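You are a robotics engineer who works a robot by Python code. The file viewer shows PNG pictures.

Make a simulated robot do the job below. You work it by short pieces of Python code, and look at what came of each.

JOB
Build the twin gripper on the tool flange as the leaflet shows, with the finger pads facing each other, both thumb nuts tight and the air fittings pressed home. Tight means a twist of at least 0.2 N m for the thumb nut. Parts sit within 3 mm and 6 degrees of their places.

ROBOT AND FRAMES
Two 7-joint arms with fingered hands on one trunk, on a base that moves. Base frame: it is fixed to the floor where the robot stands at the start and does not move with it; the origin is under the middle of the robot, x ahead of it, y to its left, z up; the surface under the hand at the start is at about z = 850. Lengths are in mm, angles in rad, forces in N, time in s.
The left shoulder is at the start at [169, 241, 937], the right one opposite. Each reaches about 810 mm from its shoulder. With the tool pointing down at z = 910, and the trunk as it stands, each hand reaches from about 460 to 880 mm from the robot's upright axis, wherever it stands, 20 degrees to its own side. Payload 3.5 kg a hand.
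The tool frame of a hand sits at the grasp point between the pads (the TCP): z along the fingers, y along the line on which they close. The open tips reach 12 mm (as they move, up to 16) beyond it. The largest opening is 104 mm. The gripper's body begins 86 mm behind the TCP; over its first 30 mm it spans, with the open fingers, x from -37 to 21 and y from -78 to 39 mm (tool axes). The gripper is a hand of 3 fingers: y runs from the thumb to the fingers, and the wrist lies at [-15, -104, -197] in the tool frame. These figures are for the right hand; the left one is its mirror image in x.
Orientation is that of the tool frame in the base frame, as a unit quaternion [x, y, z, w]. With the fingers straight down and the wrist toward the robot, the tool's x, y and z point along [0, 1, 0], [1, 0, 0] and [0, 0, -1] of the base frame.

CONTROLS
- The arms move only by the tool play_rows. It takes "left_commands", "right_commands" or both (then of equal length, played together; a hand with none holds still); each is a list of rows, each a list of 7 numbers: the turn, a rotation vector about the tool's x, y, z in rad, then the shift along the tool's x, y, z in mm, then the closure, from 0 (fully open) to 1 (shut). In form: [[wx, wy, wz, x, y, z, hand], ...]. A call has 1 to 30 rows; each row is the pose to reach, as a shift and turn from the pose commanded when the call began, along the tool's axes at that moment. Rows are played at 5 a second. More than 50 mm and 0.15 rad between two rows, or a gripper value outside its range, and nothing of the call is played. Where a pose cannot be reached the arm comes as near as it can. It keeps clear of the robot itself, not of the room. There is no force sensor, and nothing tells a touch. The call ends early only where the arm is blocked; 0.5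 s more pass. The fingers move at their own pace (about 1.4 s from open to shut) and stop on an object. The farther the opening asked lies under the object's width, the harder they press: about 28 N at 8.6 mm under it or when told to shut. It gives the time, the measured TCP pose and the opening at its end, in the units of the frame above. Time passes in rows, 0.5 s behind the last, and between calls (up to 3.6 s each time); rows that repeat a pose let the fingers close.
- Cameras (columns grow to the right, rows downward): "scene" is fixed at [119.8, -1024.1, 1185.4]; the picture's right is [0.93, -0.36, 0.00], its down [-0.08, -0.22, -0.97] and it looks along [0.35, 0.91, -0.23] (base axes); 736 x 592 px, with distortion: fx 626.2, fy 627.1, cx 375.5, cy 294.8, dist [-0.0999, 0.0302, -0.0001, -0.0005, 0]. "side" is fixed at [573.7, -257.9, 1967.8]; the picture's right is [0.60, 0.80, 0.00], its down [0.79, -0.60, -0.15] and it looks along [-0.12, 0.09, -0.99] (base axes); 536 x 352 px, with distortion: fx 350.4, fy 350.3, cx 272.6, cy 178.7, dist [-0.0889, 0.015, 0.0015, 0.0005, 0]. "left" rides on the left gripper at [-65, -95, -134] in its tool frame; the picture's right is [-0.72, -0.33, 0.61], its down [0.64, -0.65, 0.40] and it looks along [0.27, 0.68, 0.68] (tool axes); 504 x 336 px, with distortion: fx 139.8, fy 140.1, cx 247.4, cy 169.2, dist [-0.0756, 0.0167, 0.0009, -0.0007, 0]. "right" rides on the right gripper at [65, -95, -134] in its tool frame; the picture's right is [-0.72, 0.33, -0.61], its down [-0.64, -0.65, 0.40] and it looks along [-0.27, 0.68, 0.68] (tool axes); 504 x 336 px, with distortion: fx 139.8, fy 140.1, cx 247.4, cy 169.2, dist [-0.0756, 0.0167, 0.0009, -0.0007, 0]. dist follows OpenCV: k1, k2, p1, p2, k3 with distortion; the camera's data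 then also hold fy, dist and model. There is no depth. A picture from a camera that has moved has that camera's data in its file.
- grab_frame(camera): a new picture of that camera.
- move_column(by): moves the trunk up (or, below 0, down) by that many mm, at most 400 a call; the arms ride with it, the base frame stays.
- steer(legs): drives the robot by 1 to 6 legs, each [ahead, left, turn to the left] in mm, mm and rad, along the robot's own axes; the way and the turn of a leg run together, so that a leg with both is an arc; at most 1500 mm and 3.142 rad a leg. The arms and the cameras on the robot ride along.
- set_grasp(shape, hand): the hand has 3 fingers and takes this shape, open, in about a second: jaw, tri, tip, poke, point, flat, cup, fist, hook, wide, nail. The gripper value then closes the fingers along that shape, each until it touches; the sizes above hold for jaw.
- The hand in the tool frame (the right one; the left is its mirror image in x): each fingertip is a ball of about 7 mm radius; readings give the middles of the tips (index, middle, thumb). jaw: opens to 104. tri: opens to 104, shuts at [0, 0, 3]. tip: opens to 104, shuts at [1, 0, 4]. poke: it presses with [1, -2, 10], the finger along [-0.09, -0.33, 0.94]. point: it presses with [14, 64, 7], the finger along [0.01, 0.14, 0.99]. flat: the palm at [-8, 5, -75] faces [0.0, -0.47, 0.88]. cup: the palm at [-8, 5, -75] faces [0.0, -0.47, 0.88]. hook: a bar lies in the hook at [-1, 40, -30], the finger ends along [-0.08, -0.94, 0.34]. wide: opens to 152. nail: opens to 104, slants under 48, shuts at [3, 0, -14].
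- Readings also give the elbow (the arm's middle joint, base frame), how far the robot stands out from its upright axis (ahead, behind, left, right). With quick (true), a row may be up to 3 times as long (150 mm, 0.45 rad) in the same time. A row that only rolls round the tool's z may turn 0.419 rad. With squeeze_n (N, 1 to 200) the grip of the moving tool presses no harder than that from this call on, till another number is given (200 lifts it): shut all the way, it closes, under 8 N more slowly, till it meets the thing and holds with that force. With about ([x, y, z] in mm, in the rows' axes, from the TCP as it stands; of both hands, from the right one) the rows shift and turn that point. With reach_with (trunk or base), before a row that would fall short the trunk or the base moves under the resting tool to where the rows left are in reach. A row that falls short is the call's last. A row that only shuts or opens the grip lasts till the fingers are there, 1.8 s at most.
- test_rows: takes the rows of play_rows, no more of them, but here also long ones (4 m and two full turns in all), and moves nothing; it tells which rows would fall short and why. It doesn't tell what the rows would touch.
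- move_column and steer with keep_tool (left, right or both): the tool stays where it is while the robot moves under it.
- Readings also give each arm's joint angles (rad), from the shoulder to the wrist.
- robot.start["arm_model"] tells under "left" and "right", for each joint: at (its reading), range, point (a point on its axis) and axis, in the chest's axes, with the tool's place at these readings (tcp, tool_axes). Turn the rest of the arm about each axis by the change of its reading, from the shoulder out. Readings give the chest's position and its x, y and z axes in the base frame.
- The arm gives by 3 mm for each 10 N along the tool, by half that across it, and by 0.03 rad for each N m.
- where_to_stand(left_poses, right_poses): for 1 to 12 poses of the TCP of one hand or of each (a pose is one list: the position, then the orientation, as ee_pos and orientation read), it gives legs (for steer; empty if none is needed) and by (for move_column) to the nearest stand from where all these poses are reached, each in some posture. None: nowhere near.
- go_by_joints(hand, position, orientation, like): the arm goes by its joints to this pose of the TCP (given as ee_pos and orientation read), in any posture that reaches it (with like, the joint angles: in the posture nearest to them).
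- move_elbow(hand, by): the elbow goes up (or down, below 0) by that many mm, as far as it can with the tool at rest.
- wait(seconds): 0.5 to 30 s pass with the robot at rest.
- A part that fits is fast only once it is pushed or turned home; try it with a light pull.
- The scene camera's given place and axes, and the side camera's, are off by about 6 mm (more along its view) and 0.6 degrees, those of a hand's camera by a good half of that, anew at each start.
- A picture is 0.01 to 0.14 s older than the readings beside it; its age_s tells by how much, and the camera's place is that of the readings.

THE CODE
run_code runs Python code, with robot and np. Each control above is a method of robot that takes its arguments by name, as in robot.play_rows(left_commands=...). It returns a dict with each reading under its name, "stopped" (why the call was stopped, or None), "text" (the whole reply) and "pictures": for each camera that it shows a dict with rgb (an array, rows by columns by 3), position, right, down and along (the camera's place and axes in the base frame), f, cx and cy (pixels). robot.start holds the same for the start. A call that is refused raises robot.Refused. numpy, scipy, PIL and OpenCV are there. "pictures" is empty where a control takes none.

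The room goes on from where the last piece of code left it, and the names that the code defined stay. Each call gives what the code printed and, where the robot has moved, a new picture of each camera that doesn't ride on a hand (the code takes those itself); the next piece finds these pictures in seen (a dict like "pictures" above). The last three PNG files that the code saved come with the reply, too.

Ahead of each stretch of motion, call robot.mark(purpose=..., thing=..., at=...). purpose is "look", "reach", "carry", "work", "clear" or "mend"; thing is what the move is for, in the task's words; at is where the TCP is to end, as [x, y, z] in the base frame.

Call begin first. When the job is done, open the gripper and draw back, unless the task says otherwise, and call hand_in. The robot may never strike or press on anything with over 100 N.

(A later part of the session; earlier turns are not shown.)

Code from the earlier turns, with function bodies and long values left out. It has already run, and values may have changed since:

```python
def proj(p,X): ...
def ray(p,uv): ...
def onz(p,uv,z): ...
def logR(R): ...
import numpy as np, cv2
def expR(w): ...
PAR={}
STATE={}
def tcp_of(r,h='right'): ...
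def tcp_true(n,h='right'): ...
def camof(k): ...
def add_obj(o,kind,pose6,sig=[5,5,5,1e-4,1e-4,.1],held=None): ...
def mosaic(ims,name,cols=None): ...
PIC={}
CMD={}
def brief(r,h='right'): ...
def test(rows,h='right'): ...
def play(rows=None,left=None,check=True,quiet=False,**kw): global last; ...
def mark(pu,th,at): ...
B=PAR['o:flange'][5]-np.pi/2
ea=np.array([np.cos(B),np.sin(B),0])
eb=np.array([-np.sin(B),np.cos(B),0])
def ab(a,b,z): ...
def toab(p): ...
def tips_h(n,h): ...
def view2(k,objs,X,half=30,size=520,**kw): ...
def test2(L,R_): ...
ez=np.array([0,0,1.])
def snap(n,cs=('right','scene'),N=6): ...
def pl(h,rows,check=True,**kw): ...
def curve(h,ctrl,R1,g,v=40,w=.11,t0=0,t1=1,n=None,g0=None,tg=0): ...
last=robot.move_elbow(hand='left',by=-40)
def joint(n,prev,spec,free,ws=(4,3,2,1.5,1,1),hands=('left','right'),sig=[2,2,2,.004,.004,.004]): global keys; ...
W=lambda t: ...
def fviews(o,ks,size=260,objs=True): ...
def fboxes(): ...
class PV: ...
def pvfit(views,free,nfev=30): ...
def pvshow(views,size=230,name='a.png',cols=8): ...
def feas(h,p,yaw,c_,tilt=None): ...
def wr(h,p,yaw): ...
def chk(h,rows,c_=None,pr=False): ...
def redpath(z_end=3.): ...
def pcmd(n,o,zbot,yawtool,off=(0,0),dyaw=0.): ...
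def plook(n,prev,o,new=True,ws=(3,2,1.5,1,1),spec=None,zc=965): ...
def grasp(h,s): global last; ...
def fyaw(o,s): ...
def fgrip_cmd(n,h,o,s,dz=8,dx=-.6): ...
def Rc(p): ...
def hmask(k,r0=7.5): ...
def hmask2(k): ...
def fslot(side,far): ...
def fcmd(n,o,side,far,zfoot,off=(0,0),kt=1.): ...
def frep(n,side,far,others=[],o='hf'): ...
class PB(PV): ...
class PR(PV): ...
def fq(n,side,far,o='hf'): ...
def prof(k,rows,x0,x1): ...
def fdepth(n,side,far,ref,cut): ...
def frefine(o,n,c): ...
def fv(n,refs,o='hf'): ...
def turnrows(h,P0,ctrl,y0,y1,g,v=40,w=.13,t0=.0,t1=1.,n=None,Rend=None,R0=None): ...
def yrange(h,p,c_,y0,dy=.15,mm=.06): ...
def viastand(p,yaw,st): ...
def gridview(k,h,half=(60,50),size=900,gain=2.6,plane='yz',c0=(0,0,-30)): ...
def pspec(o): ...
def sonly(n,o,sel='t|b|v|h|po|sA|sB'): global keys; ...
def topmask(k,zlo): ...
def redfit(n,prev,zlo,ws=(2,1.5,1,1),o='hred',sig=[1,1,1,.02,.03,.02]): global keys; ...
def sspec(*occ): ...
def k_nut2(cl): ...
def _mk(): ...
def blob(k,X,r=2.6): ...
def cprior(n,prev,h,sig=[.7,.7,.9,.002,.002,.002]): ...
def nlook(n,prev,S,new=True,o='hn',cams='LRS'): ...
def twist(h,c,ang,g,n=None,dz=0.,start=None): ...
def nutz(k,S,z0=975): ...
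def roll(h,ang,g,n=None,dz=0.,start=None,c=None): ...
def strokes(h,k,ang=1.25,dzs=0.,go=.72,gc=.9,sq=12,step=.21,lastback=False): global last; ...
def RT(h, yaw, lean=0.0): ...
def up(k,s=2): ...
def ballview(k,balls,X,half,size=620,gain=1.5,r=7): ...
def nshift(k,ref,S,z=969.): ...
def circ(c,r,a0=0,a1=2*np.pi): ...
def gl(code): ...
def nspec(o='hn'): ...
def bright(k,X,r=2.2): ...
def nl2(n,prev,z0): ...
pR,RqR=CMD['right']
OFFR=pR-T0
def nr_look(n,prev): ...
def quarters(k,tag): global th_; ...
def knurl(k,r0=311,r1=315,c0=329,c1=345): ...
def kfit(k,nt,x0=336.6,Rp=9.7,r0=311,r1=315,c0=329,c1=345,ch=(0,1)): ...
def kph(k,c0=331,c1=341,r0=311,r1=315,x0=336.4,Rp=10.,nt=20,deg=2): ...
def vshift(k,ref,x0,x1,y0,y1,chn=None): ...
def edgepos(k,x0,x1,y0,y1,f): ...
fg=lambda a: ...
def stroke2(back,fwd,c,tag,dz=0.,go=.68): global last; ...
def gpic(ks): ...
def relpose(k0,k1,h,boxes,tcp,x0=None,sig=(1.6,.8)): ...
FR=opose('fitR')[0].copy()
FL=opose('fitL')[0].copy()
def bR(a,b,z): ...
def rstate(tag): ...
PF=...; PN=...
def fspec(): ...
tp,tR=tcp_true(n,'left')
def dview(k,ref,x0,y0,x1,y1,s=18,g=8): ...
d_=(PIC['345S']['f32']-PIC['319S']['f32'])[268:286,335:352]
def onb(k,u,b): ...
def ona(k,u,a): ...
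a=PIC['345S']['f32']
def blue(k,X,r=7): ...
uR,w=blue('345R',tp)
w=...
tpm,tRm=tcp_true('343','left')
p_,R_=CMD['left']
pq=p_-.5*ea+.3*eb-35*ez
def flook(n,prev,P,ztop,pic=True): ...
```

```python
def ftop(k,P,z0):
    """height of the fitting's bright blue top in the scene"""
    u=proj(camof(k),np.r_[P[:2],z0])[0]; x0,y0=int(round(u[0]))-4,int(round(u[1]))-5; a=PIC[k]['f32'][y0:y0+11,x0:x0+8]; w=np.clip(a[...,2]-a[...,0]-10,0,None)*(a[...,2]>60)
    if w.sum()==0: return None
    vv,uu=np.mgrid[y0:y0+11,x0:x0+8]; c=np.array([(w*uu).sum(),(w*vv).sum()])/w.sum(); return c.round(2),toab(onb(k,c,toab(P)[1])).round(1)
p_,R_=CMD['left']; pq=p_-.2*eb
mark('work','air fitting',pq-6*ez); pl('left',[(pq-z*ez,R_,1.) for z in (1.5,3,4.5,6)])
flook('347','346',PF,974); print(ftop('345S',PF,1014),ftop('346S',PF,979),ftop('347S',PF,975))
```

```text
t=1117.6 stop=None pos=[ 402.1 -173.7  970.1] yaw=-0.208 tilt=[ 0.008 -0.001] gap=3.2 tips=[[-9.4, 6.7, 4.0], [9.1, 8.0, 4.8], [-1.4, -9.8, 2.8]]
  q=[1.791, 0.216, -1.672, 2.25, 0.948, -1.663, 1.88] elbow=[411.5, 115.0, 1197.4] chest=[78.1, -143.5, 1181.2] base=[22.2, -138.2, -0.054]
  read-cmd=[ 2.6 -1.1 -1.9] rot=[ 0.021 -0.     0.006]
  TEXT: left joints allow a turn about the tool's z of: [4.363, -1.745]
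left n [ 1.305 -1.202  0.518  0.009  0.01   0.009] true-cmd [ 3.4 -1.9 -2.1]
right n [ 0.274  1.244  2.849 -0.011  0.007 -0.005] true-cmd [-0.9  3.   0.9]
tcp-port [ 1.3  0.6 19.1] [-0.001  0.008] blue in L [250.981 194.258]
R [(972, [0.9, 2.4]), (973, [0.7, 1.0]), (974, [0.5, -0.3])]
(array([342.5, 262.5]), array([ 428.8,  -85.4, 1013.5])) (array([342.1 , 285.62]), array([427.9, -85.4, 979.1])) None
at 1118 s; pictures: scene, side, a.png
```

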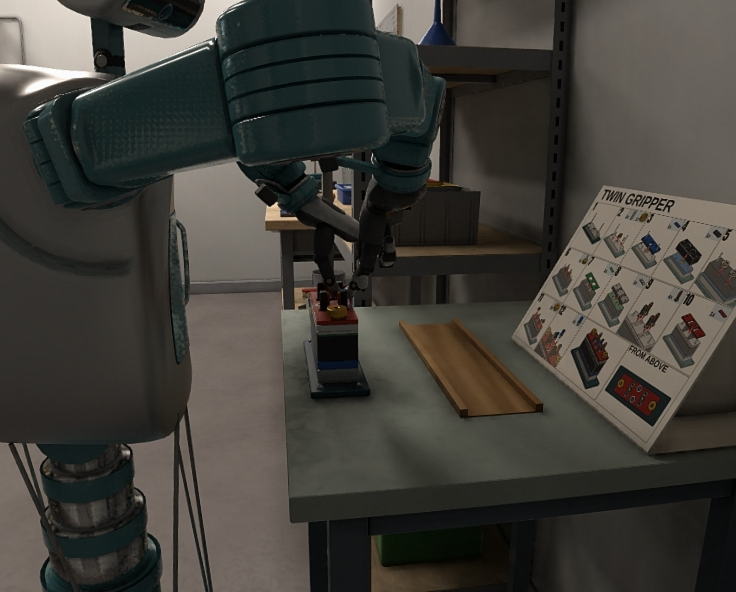

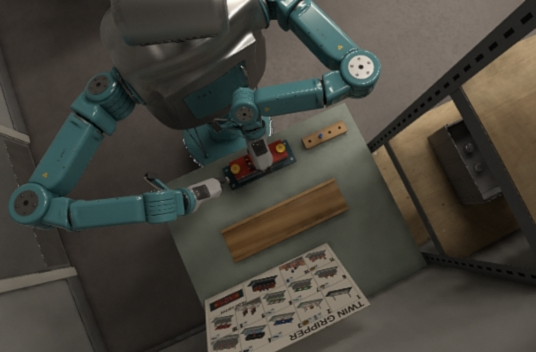

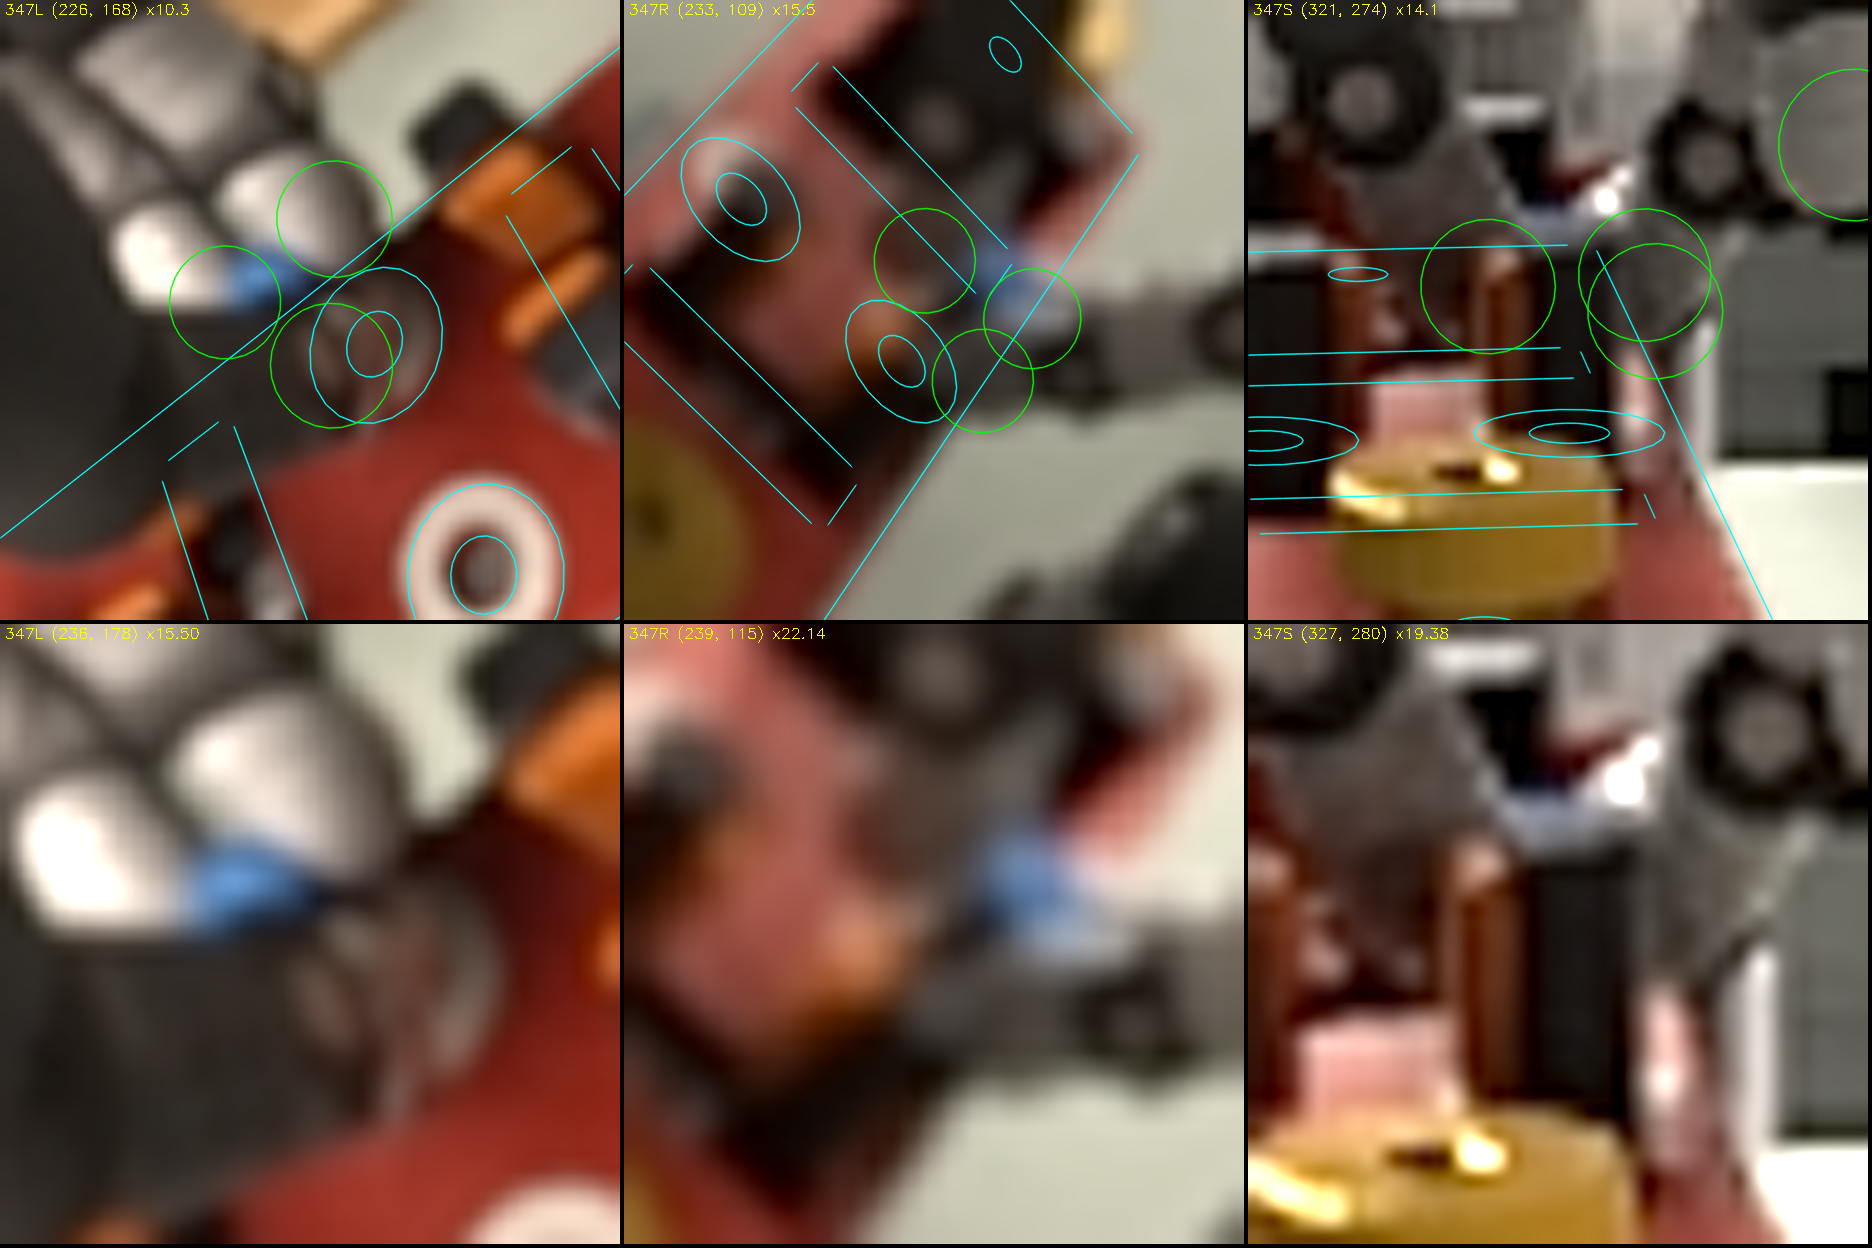

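```python
p_,R_=CMD['left']
mark('work','air fitting',p_-4.5*ez); pl('left',[(p_-z*ez,R_,1.) for z in (1.5,3,4.5)])
flook('348','347',PF,971.5)
def hshift(k,ref,x0,x1,y0,y1):
    from scipy.ndimage import shift as sh
    a=PIC[ref]['f32'].mean(2)[y0:y1,x0:x1]; g=PIC[k]['f32'].mean(2); best=[]; ds=np.arange(-6,6,.05)
    for d in ds:
        b=sh(g[y0-10:y1+10,x0:x1],(-d,0),order=3,mode='nearest')[10:-10]; M=np.c_[b.ravel(),np.ones(b.size)]; r=a.ravel()-M@np.linalg.lstsq(M,a.ravel(),rcond=None)[0]; best.append(r@r)
    return ds[int(np.argmin(best))]
print('thumb joint down',1.5*hshift('347S','346S',325,333,273,281),1.5*hshift('348S','347S',325,333,277,285),'finger joint',1.5*hshift('347S','346S',350,357,278,285),1.5*hshift('348S','347S',350,357,282,289))
up('348L',2).save('b.png')
```

```text
t=1118.8 stop=None pos=[ 401.5 -174.9  967.2] yaw=-0.208 tilt=[ 0.006 -0.001] gap=3.8 tips=[[-9.5, 5.8, 4.3], [8.5, 7.0, 3.2], [0.0, -12.6, 3.1]]
  q=[1.784, 0.215, -1.676, 2.246, 0.942, -1.662, 1.88] elbow=[410.9, 117.3, 1192.0] chest=[77.6, -143.4, 1181.3] base=[22.2, -138.2, -0.054]
  read-cmd=[ 2.  -2.3 -0.3] rot=[0.021 0.002 0.006]
  TEXT: left joints allow a turn about the tool's z of: [4.538, -1.745]
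left n [ 1.465 -0.169  0.194  0.01   0.009  0.009] true-cmd [ 3.3 -2.2 -0.1]
right n [ 0.308  1.298  2.809 -0.012  0.009 -0.004] true-cmd [-1.2  3.1  1. ]
tcp-port [ 1.2  0.3 16.6] [-0.002  0.009] blue in L [250.102 194.319]
R [(969.5, [0.7, 4.1]), (970.5, [0.5, 2.7]), (971.5, [0.3, 1.4])]
thumb joint down 5.249999999999949 3.2249999999999552 finger joint 5.549999999999948 2.9999999999999574
at 1119 s; pictures: scene, side, a.png, b.png
```

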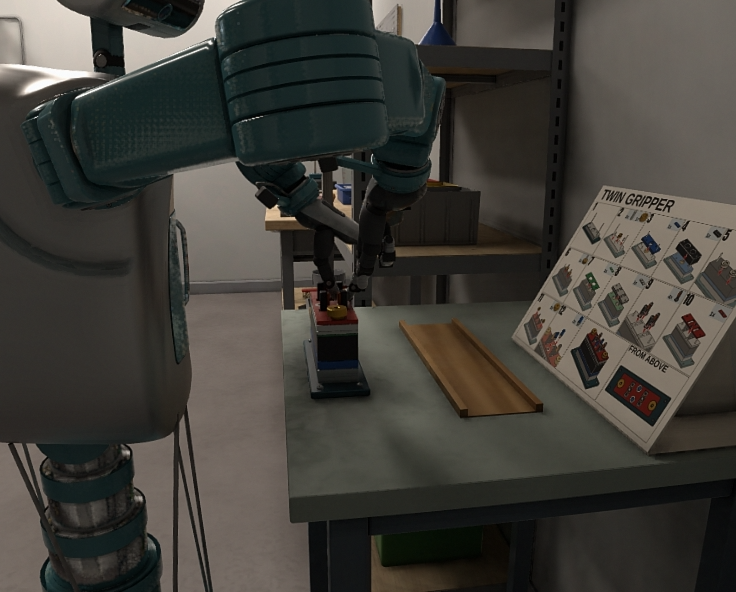

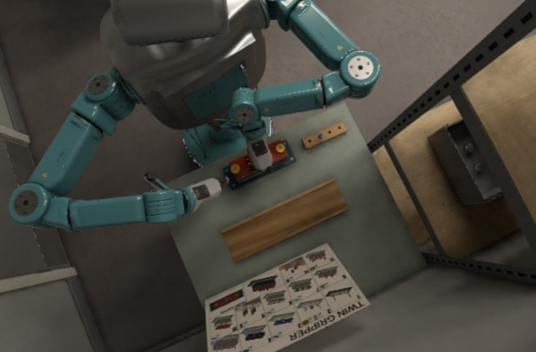

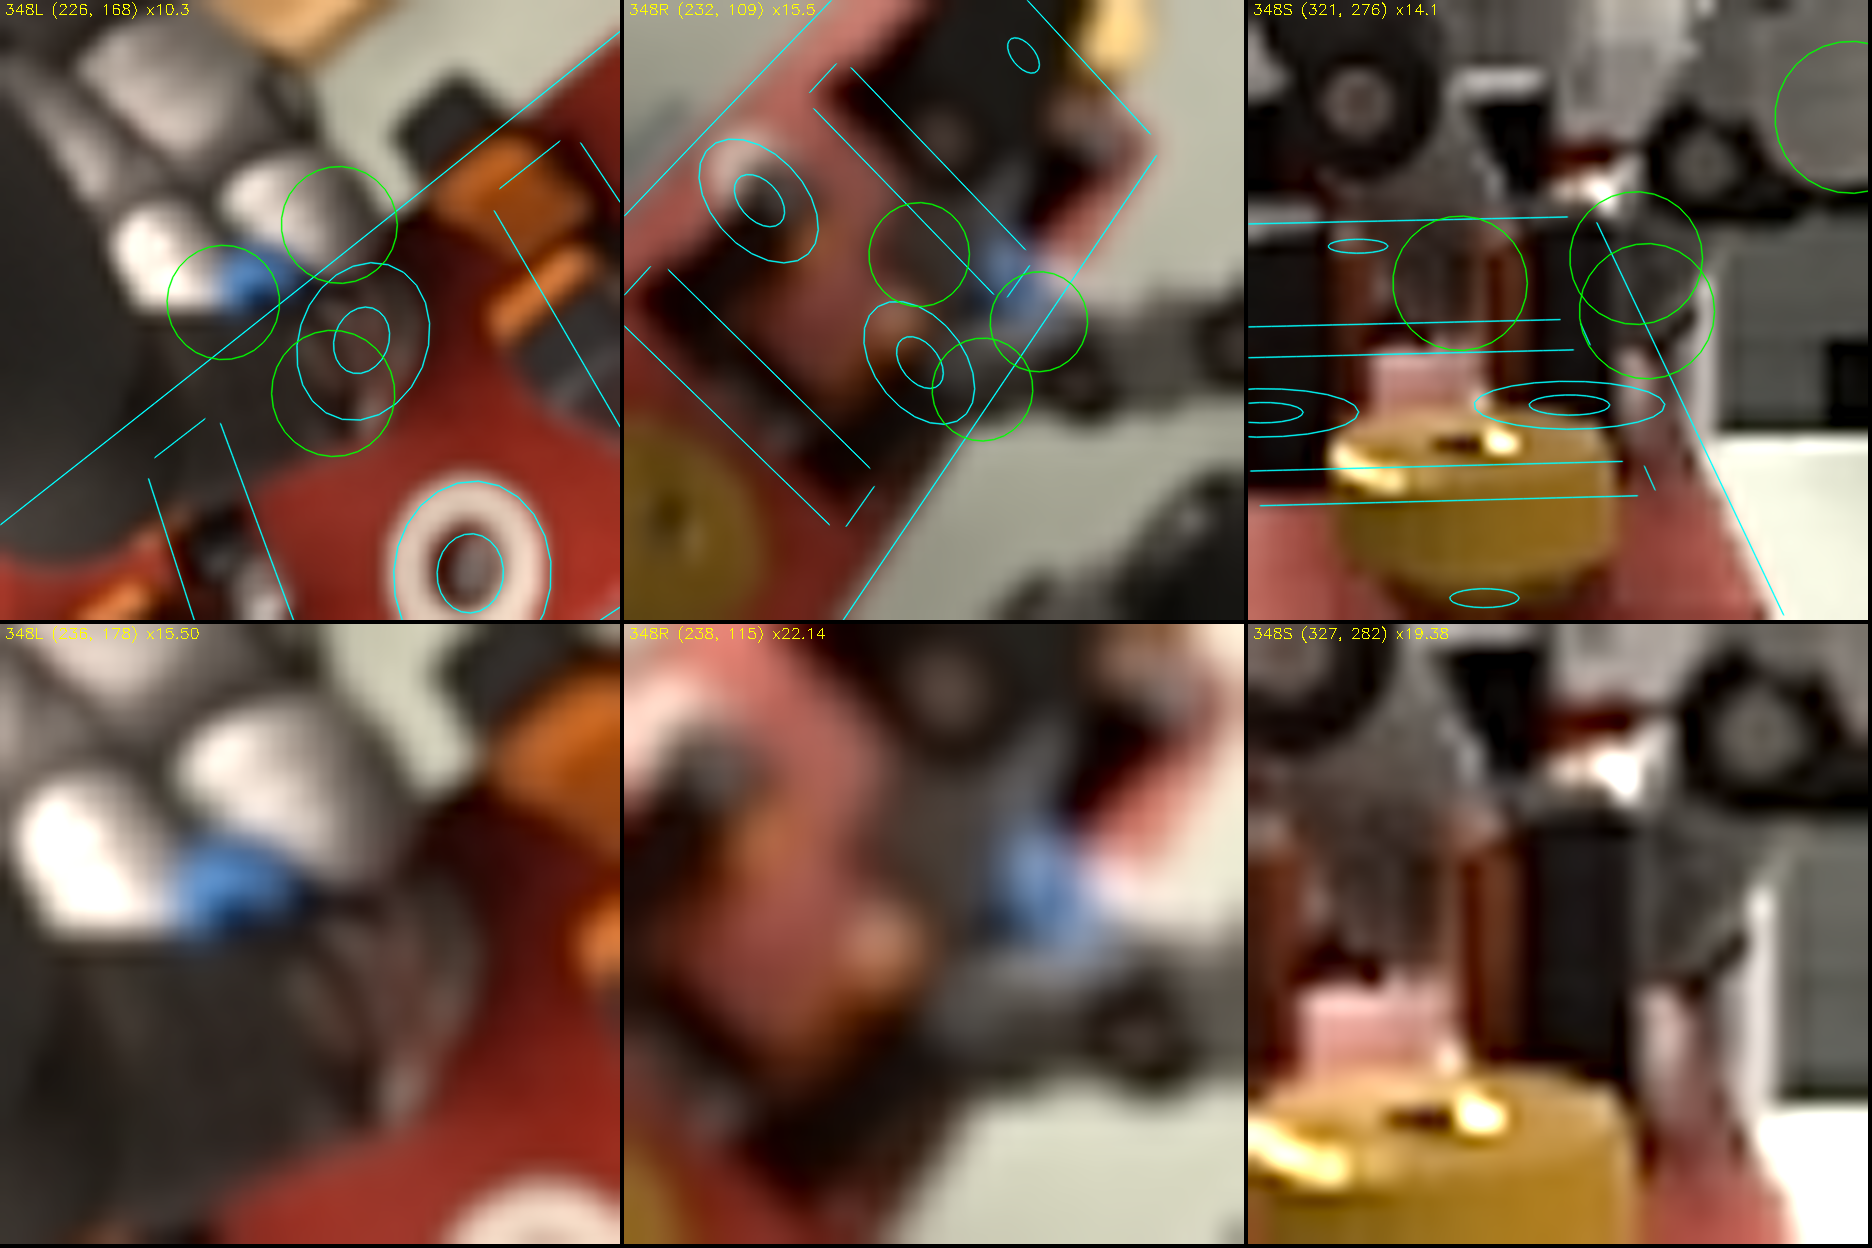

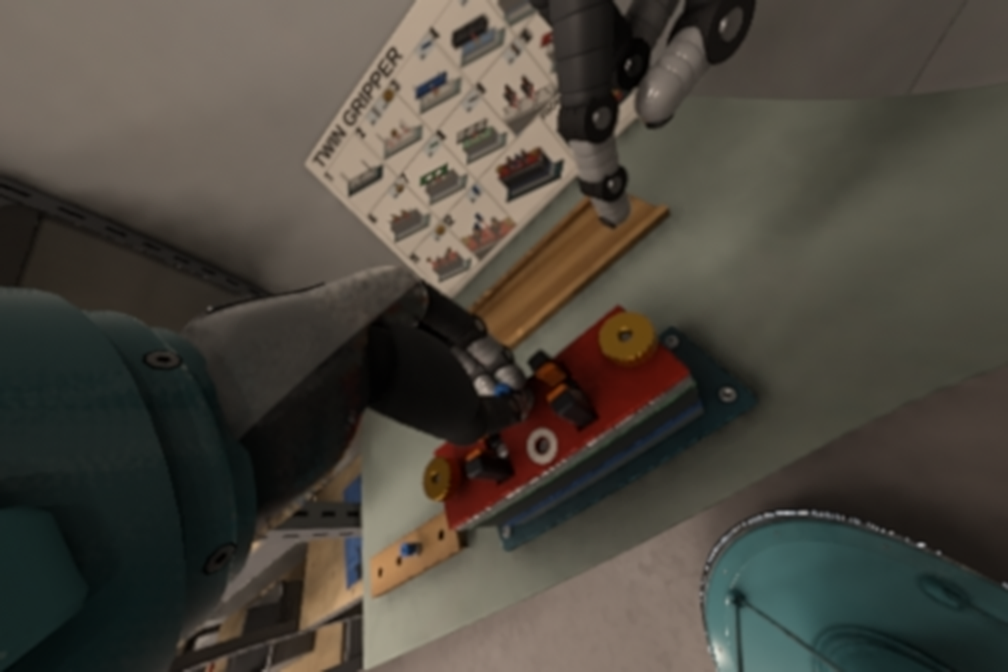

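```python
PFt=ab(428.8,-85.3,951.); PNt=ab(396.7,-85.4,951.)
p_,R_=CMD['left']; cp,cR=STATE['343']['cmds']['left']
pgL=cp+(FL-FR)+cR@np.array([.6,-.3,0]); RgL=cR; hov=pgL+11*ez
pre=[(p_,R_,.8),(p_+13*ez,R_,.8)]
rowsL=pre+turnrows('left',pre[-1][0],[p_+85*ez,ab(415,40,1050),hov+170*ez+10*eb,hov],B+0,B-.8,.75,v=36,R0=R_,Rend=RgL,t0=.12,t1=.75)
def bP(P,a,b,z): return np.r_[P[:2],z]+a*ea+b*eb+OFFR
pR=bP(PFt,0.5,0,988)
rowsR=[(CMD['right'][0],RqR,0)]*4+curve('right',[bP(PFt,3,-25,1006),bP(PFt,0,0,1006),pR],RqR,0,v=20)
n_=max(len(rowsL),len(rowsR))
for a_,b_ in zip(rowsL+[rowsL[-1]]*9,rowsR+[rowsR[-1]]*(n_-len(rowsR))): print(toab(a_[0]).round(),round(np.arctan2(a_[1][1,1],a_[1][0,1])-B,2),toab(b_[0]-OFFR).round())
chk('left',rowsL); chk('right',rowsR); print(test2(rowsL+[rowsL[-1]]*(n_-len(rowsL)),rowsR+[rowsR[-1]]*(n_-len(rowsR))))
print(test(rowsR[4:]+[(bP(PNt,0,0,1000),RqR,0),(bP(PNt,0,0,960),RqR,0)]))
```

```text
[427. -84. 968.] 0.0 [ 445. -191. 1005.]
[427. -84. 980.] 0.0 [ 445. -191. 1005.]
[427. -81. 998.] 0.0 [ 445. -191. 1005.]
[ 425.  -58. 1023.] -0.04 [ 445. -191. 1005.]
[ 422.  -26. 1036.] -0.16 [ 444. -181. 1005.]
[ 419.    8. 1041.] -0.29 [ 441. -162. 1005.]
[ 416.   42. 1039.] -0.42 [ 438. -144. 1005.]
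[ 414.   76. 1029.] -0.55 [ 435. -125. 1005.]
[ 412.  104. 1009.] -0.67 [ 432. -106. 1003.]
[411. 122. 980.] -0.8 [430. -88. 997.]
[410. 130. 946.] -0.8 [429. -85. 988.]
[410. 132. 912.] -0.8 [429. -85. 988.]
[410. 132. 894.] -0.8 [429. -85. 988.]
left 13 steps [34.66  0.13] err 0.0 marg 0.03 shelf 84 q [ 1.18  1.28 -1.33  2.29  1.23 -0.78  0.07] elbow [ 140.  411. 1127.]
right 11 steps [19.11  0.  ] err 0.0 marg 0.31 shelf 390 q [ 1.6   0.76 -1.34  2.17  1.59 -1.22 -0.02] elbow [ 430. -503. 1157.]
True
True
at 1119 s; pictures: scene, side
```

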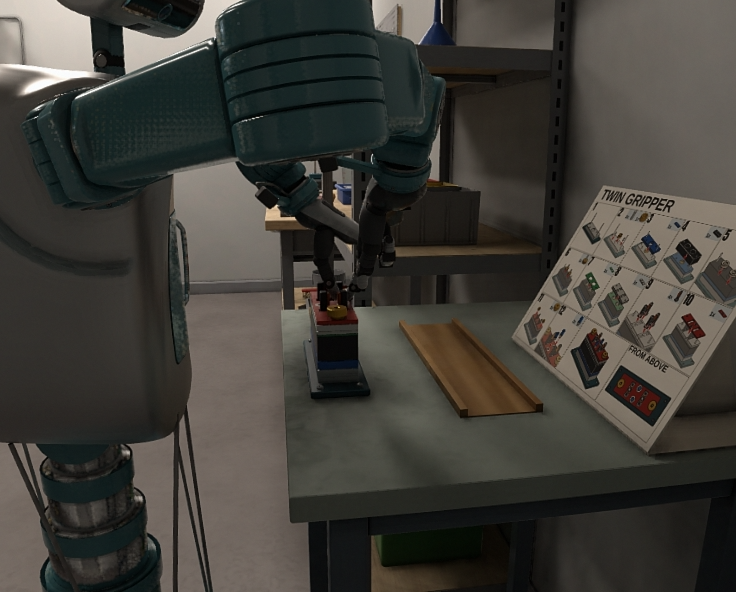

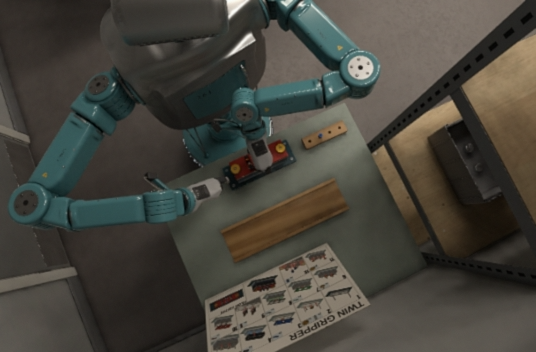

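```python
mark('clear','air fitting',rowsL[2][0]); pl('left',rowsL[:3])
snap('349',('left','right','scene'),N=16); n='349'
for h in ('left','right'): cprior(n,'346',h)
add_obj('f1','fit',np.r_[PF[:2],971.4,0,0,0],[1,1,3,1e-3,1e-3,1e-4])
joint(n,None,fspec(),[],ws=(2,1.5,1))
Xc=np.r_[PF[:2],962]
mosaic([view2(n+c,['red','f1'],Xc,half=hh,size=620,pts=False,gain=g) for c,hh,g in (('L',26,1.7),('R',20,1.3),('S',22,2.))]+[view2(n+c,[],Xc,half=hh,size=620,lines=False,gain=g) for c,hh,g in (('L',18,1.9),('R',14,1.8),('S',16,2.6))],'a.png',3)
```

```text
t=1120.6 stop=None pos=[ 401.5 -170.9  994.5] yaw=-0.210 tilt=[ 0.003 -0.   ] gap=26.1 tips=[[-9.0, 20.4, 3.7], [9.5, 20.2, 3.9], [0.2, -19.3, 3.0]]
  q=[1.834, 0.232, -1.616, 2.255, 1.026, -1.674, 1.855] elbow=[411.7, 121.6, 1212.6] chest=[77.4, -143.4, 1183.3] base=[22.2, -138.2, -0.054]
  read-cmd=[ 1.7 -1.3 -3. ] rot=[0.022 0.005 0.005]
  TEXT: left joints allow a turn about the tool's z of: [4.363, -1.396]
left n [ 1.125 -0.355  0.974  0.008  0.007  0.01 ] true-cmd [ 2.3 -2.  -1.7]
right n [ 0.283  1.22   2.428 -0.011  0.008 -0.005] true-cmd [-0.9  3.1  0.5]
at 1121 s; pictures: scene, side, a.png
```

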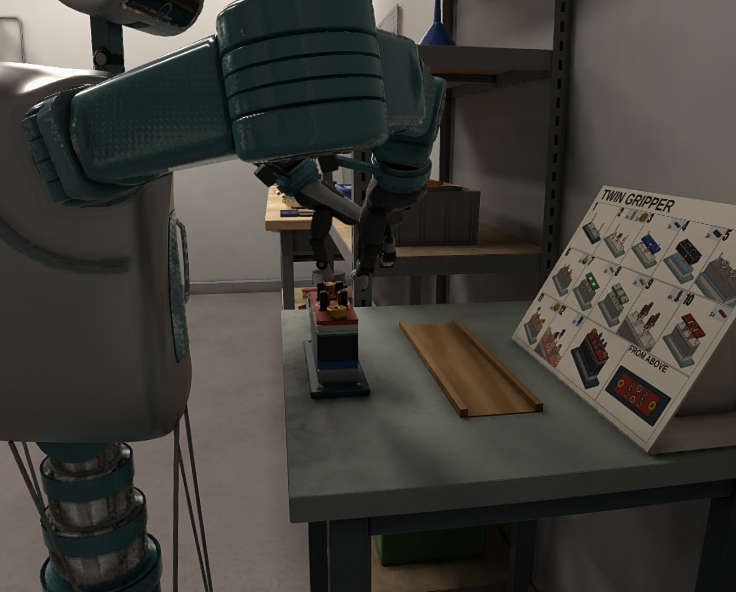

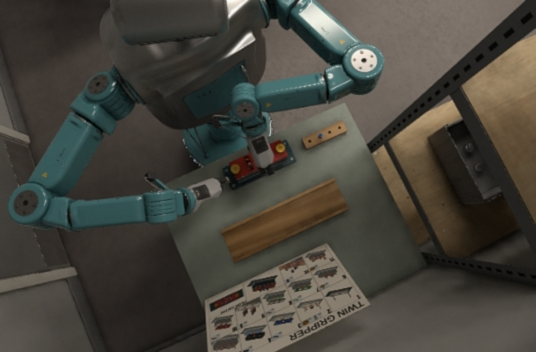

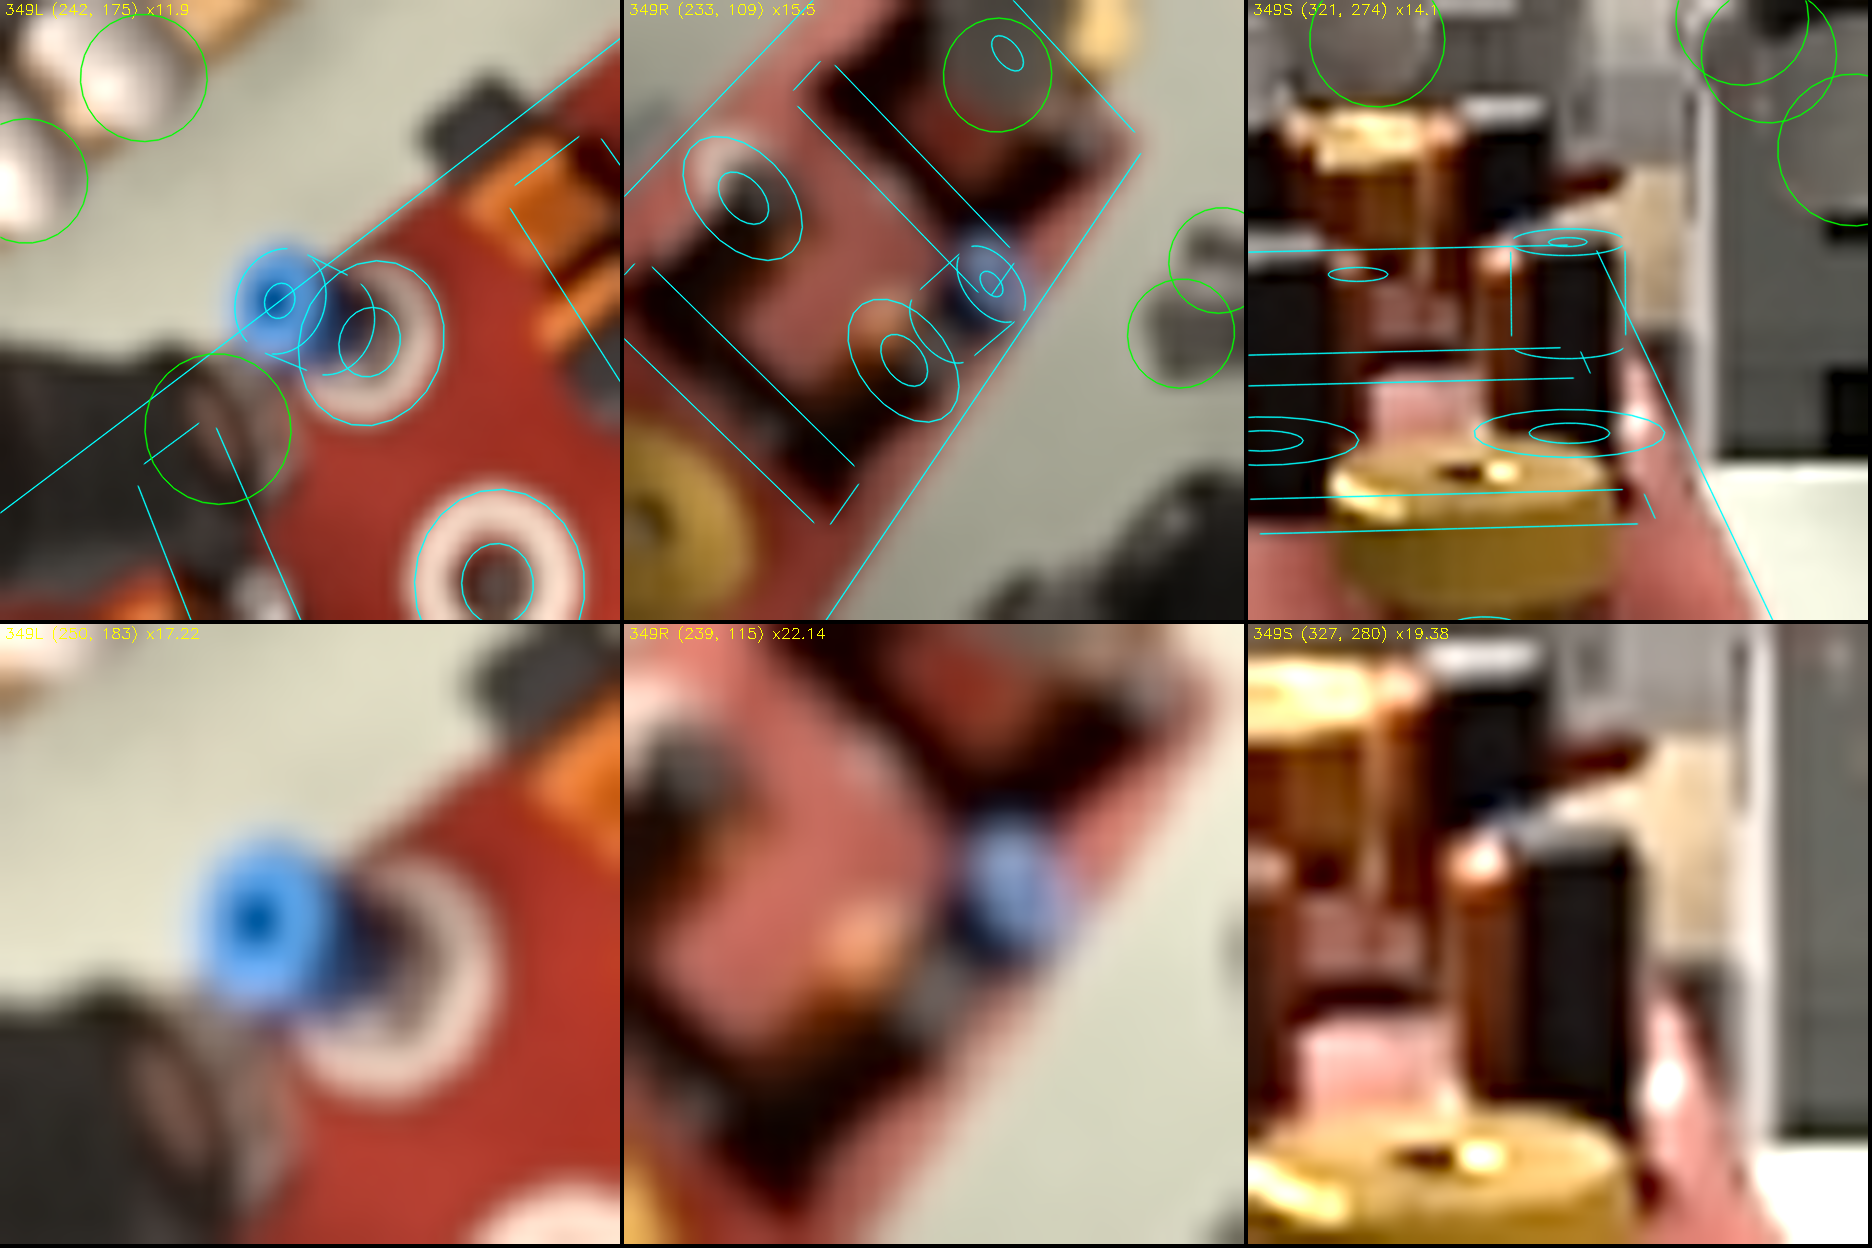

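```python
mark('reach','air fitting',pR)
play(rowsR[3:],left=rowsL[3:],check=False,quiet=True); brief(last,'left'); brief(last)
snap('350',('left','right','scene'),N=16); n='350'
cprior(n,'337','right',[1.5,1.5,1.5,.004,.004,.004]); cprior(n,'342','left',[1.5,1.5,1.5,.004,.004,.004])
joint(n,None,[s for s in fspec() if s[0]=='R']+[('L','holder','t','fitR','fitL')],[],ws=(3,2,1.5,1))
tb=tips_h(n,'right'); print('index-port',(toab(tb[0])-toab(PF)).round(1))
tp,tR=tcp_true(n,'left'); u=blob(n+'L',FL,2.); Xb=onz(camof(n+'L'),np.array([u]),FL[2]+.5)[0]; print((toab(Xb)-toab(FL)).round(1),'fitL in tool',(tR.T@(Xb-tp)).round(1),tR[:2,2].round(3))
Xc=np.r_[PF[:2],975]
mosaic([view2(n+'L',['fitL','holder'],FL,half=30,size=620,pts=False,gain=1.5),view2(n+'R',['red','f1'],Xc,half=26,size=620,pts=False,gain=1.5),view2(n+'S',['f1'],Xc+10*ez,half=20,size=620,pts=False,gain=2.4)],'a.png',3)
```

```text
t=1123.2 stop=None pos=[429.1  41.9 895.3] yaw=-1.008 tilt=[ 0.013 -0.002] gap=27.0 tips=[[-9.0, 20.4, 3.7], [9.5, 20.2, 3.9], [0.2, -20.7, 3.2]]
  q=[1.445, 1.265, -1.627, 2.29, 1.203, -0.74, 0.143] elbow=[235.2, 369.7, 1148.4] chest=[74.6, -141.6, 1184.9] base=[22.1, -138.2, -0.054]
  read-cmd=[0.4 0.4 1. ] rot=[0.026 0.005 0.007]
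  TEXT: left joints allow a turn about the tool's z of: [3.491, -0.873] | right joints allow a turn about the tool's z of: [3.491, -3.142]
t=1123.2 stop=None pos=[ 401.9 -240.2  994.9] yaw=1.355 tilt=[-0.017 -0.117] gap=96.1 tips=[[13.7, 62.9, 0.3], [-9.6, -7.4, -57.3], [16.9, 31.0, -27.0]]
  q=[1.941, 0.764, -1.752, 2.173, 1.695, -0.93, -0.024] elbow=[305.2, -584.4, 1230.1] chest=[74.6, -141.6, 1184.9] base=[22.1, -138.2, -0.054]
  read-cmd=[-0.3  0.3 -0.5] rot=[ 0.002 -0.004 -0.017]
  TEXT: left joints allow a turn about the tool's z of: [3.491, -0.873] | right joints allow a turn about the tool's z of: [3.491, -3.142]
left n [0.944 0.023 1.138 0.004 0.021 0.006] true-cmd [1.4 0.7 2.6]
right n [ 0.524  0.622  1.261 -0.013  0.001 -0.007] true-cmd [0.6 0.9 0.7]
index-port [ 1.9 -0.6 36.7]
[0.5 0.  0.5] fitL in tool [0.4 1.4 9.7] [-0.008  0.001]
at 1123 s; pictures: scene, side, a.png
```

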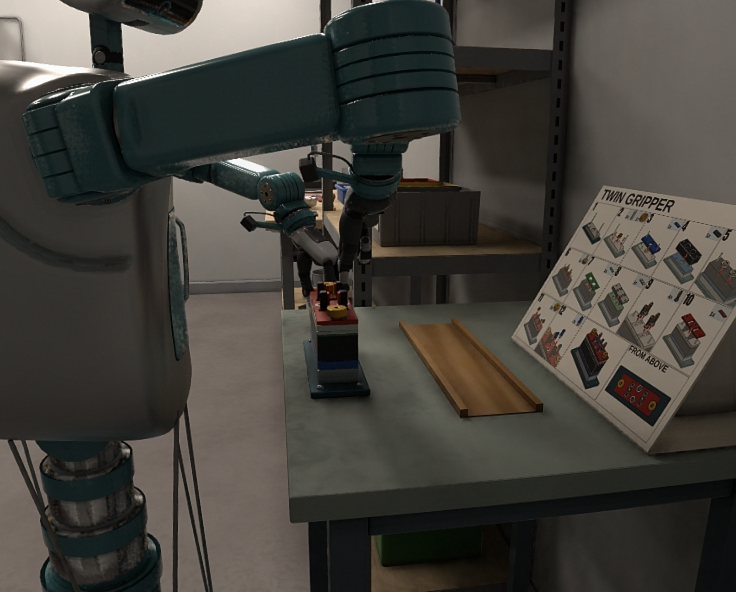

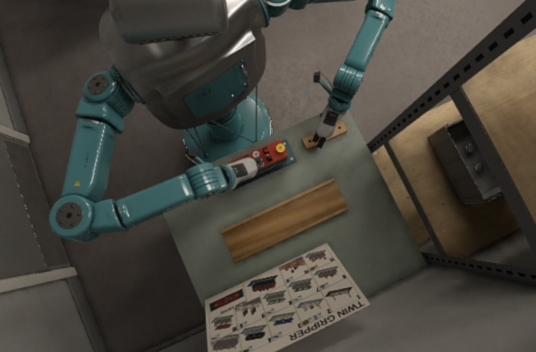

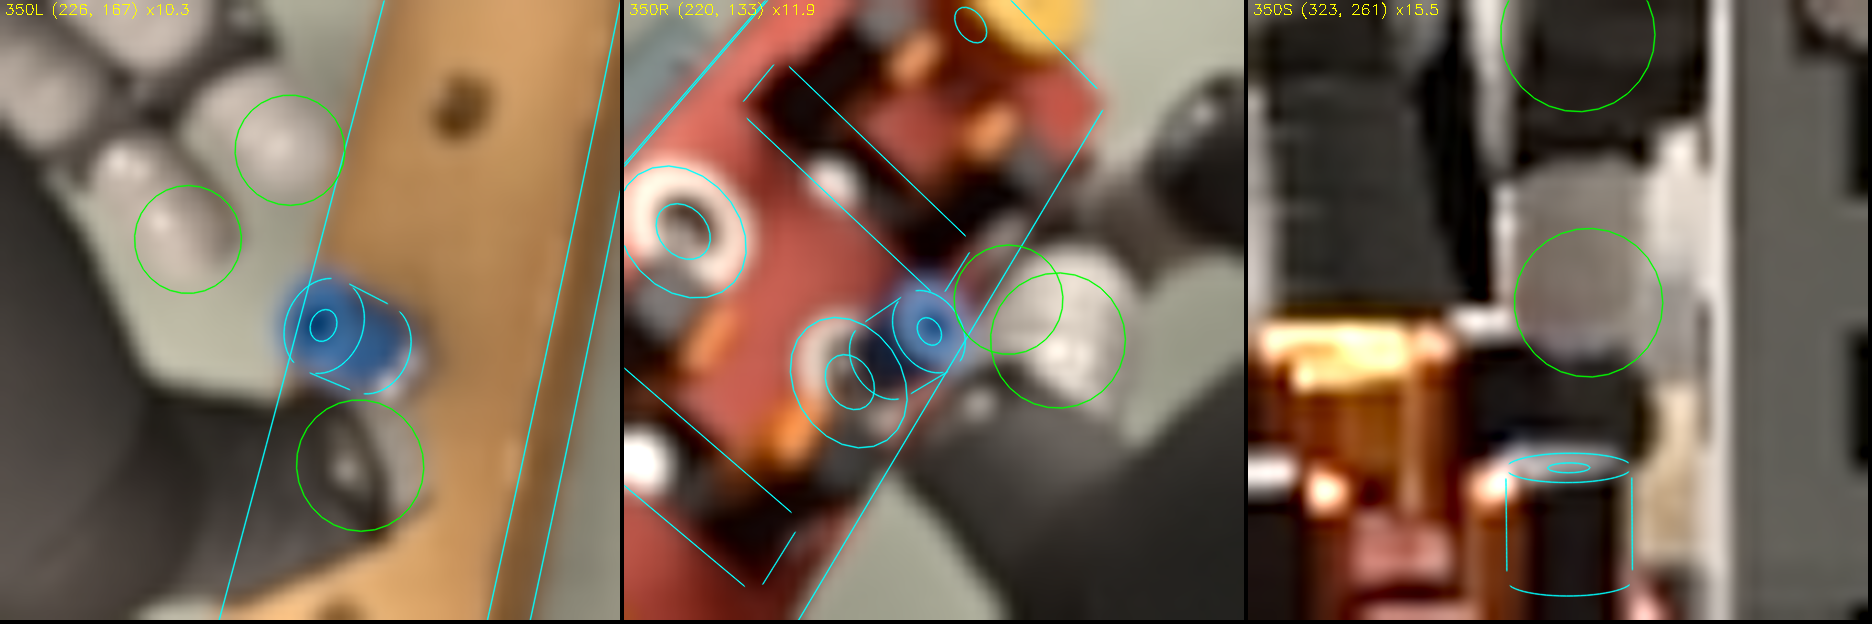

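```python
pR0=CMD['right'][0]-1.8*ea-10*ez; e0=toab(tcp_of(last,'right')[0])-toab(CMD['right'][0]); TIP0=np.array(last['right_fingertips'][0]); DD=PAR['n:350:right'].copy()
def pstate(tag,ref,box,d):
    p,R=tcp_of(last,'right'); df=np.array(last['right_fingertips'][0])-TIP0; da=toab(p)-toab(CMD['right'][0])-e0
    ball=p+DD[:3]+expR(DD[3:])@R@np.array(last['right_fingertips'][0])
    snap(tag,('scene','right'),N=12)
    print(tag,'push',d,'finger',df.round(1),'arm',da.round(1),'rot',(1000*logR(R@CMD['right'][1].T)).round(),'ball',toab(ball).round(1),'sunk %.2f'%(1.5*hshift(tag+'S',ref,*box)) if ref else '')
    return da,df,ball
mark('work','air fitting',pR0-14*ez)
play([(pR0+5*ez,RqR,0),(pR0+1*ez,RqR,0),(pR0-1.5*ez,RqR,0)],quiet=True,check=False); pstate('3510',None,None,1.5)
box=(338,349,274,282); tags=['3510']
for i,ds in enumerate(((4,7),(10,13))):
    play([(pR0-d*ez,RqR,0) for d in ds],quiet=True,check=False); tags.append('351%d'%(i+1)); da,df,ball=pstate(tags[-1],'3510S',box,ds[-1])
    if np.abs(df[:2]).max()>5 or ball[2]<973: break
mosaic([view2(t+'S',[],Xc+8*ez,half=18,size=460,lines=False,gain=2.4) for t in ['350']+tags]+[view2(t+'R',[],Xc,half=20,size=460,lines=False,gain=1.6) for t in ['350']+tags],'a.png',len(tags)+1)
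```

```text
3510 push 1.5 finger [0. 0. 0.] arm [-0.4  1.6 -1. ] rot [  4.  -4. -16.] ball [428.8 -84.5 975.1] 
3511 push 7 finger [ 0.9 -1.1 -0.3] arm [0.4 1.1 3.5] rot [ 22.  -6. -16.] ball [428.7 -85.8 975.7] sunk 1.05
3512 push 13 finger [ 0.2 -0.7  0.7] arm [0.3 1.1 7.9] rot [ 44. -10. -16.] ball [429.3 -85.4 974.4] sunk 3.37
at 1126 s; pictures: scene, side, a.png
```

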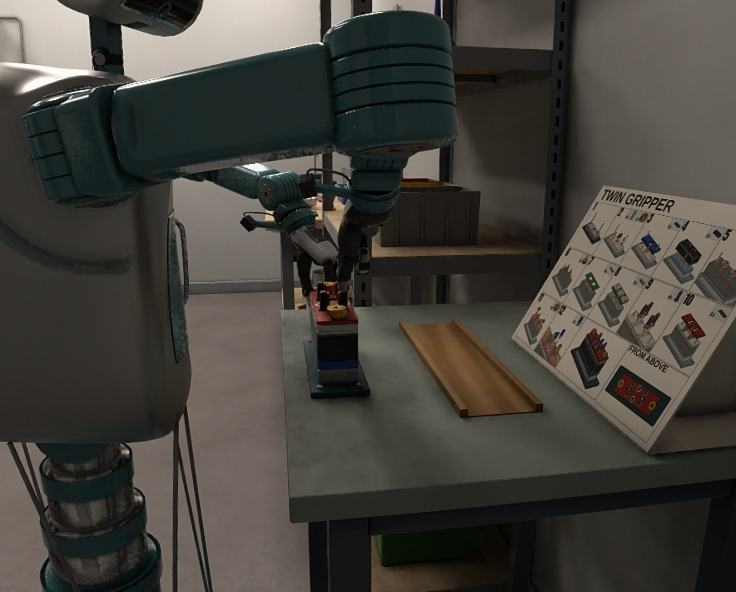

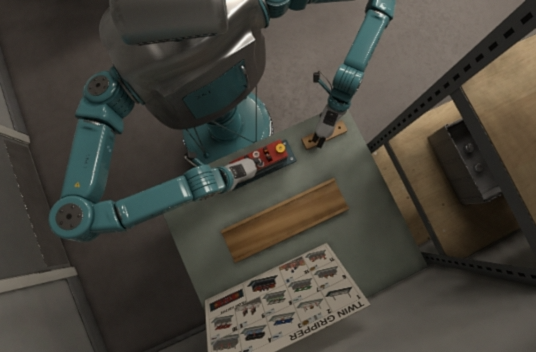

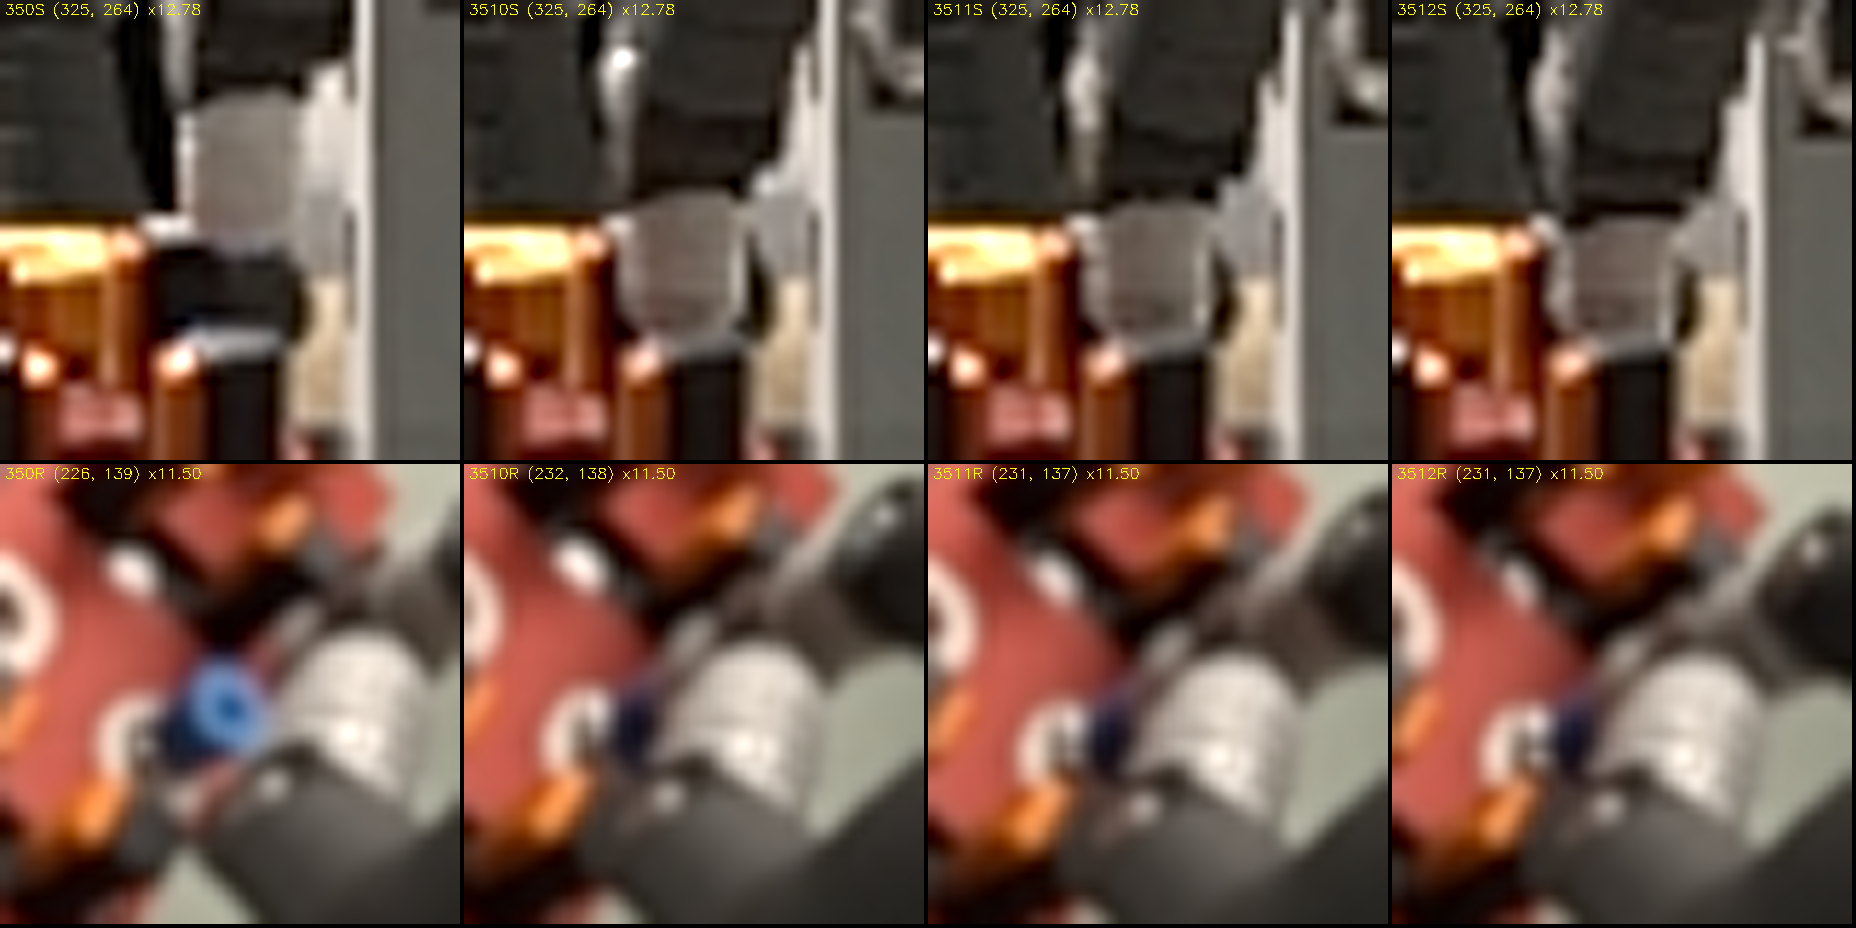

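```python
mark('work','air fitting',pR0-21*ez)
for i,ds in enumerate(((15,17),(19,21))):
    play([(pR0-d*ez,RqR,0) for d in ds],quiet=True,check=False); tags.append('351%d'%(i+3)); da,df,ball=pstate(tags[-1],'3510S',box,ds[-1])
    if np.abs(df[:2]).max()>5 or ball[2]<970: break
mosaic([view2(t+'S',[],Xc+8*ez,half=18,size=460,lines=False,gain=2.4) for t in tags[1:]]+[view2(t+'R',[],Xc,half=20,size=460,lines=False,gain=1.6) for t in tags[1:]],'a.png',len(tags)-1)
```

```text
3513 push 17 finger [ 0.   0.1 -0.8] arm [-0.4  0.7 11.4] rot [ 56. -13. -14.] ball [428.7 -84.9 976.1] sunk 1.95
3514 push 21 finger [ 0.9 -1.6 -0.1] arm [ 0.9  3.1 13.1] rot [ 75. -17. -14.] ball [429.1 -84.1 974.5] sunk 2.25
at 1128 s; pictures: scene, side, a.png
```

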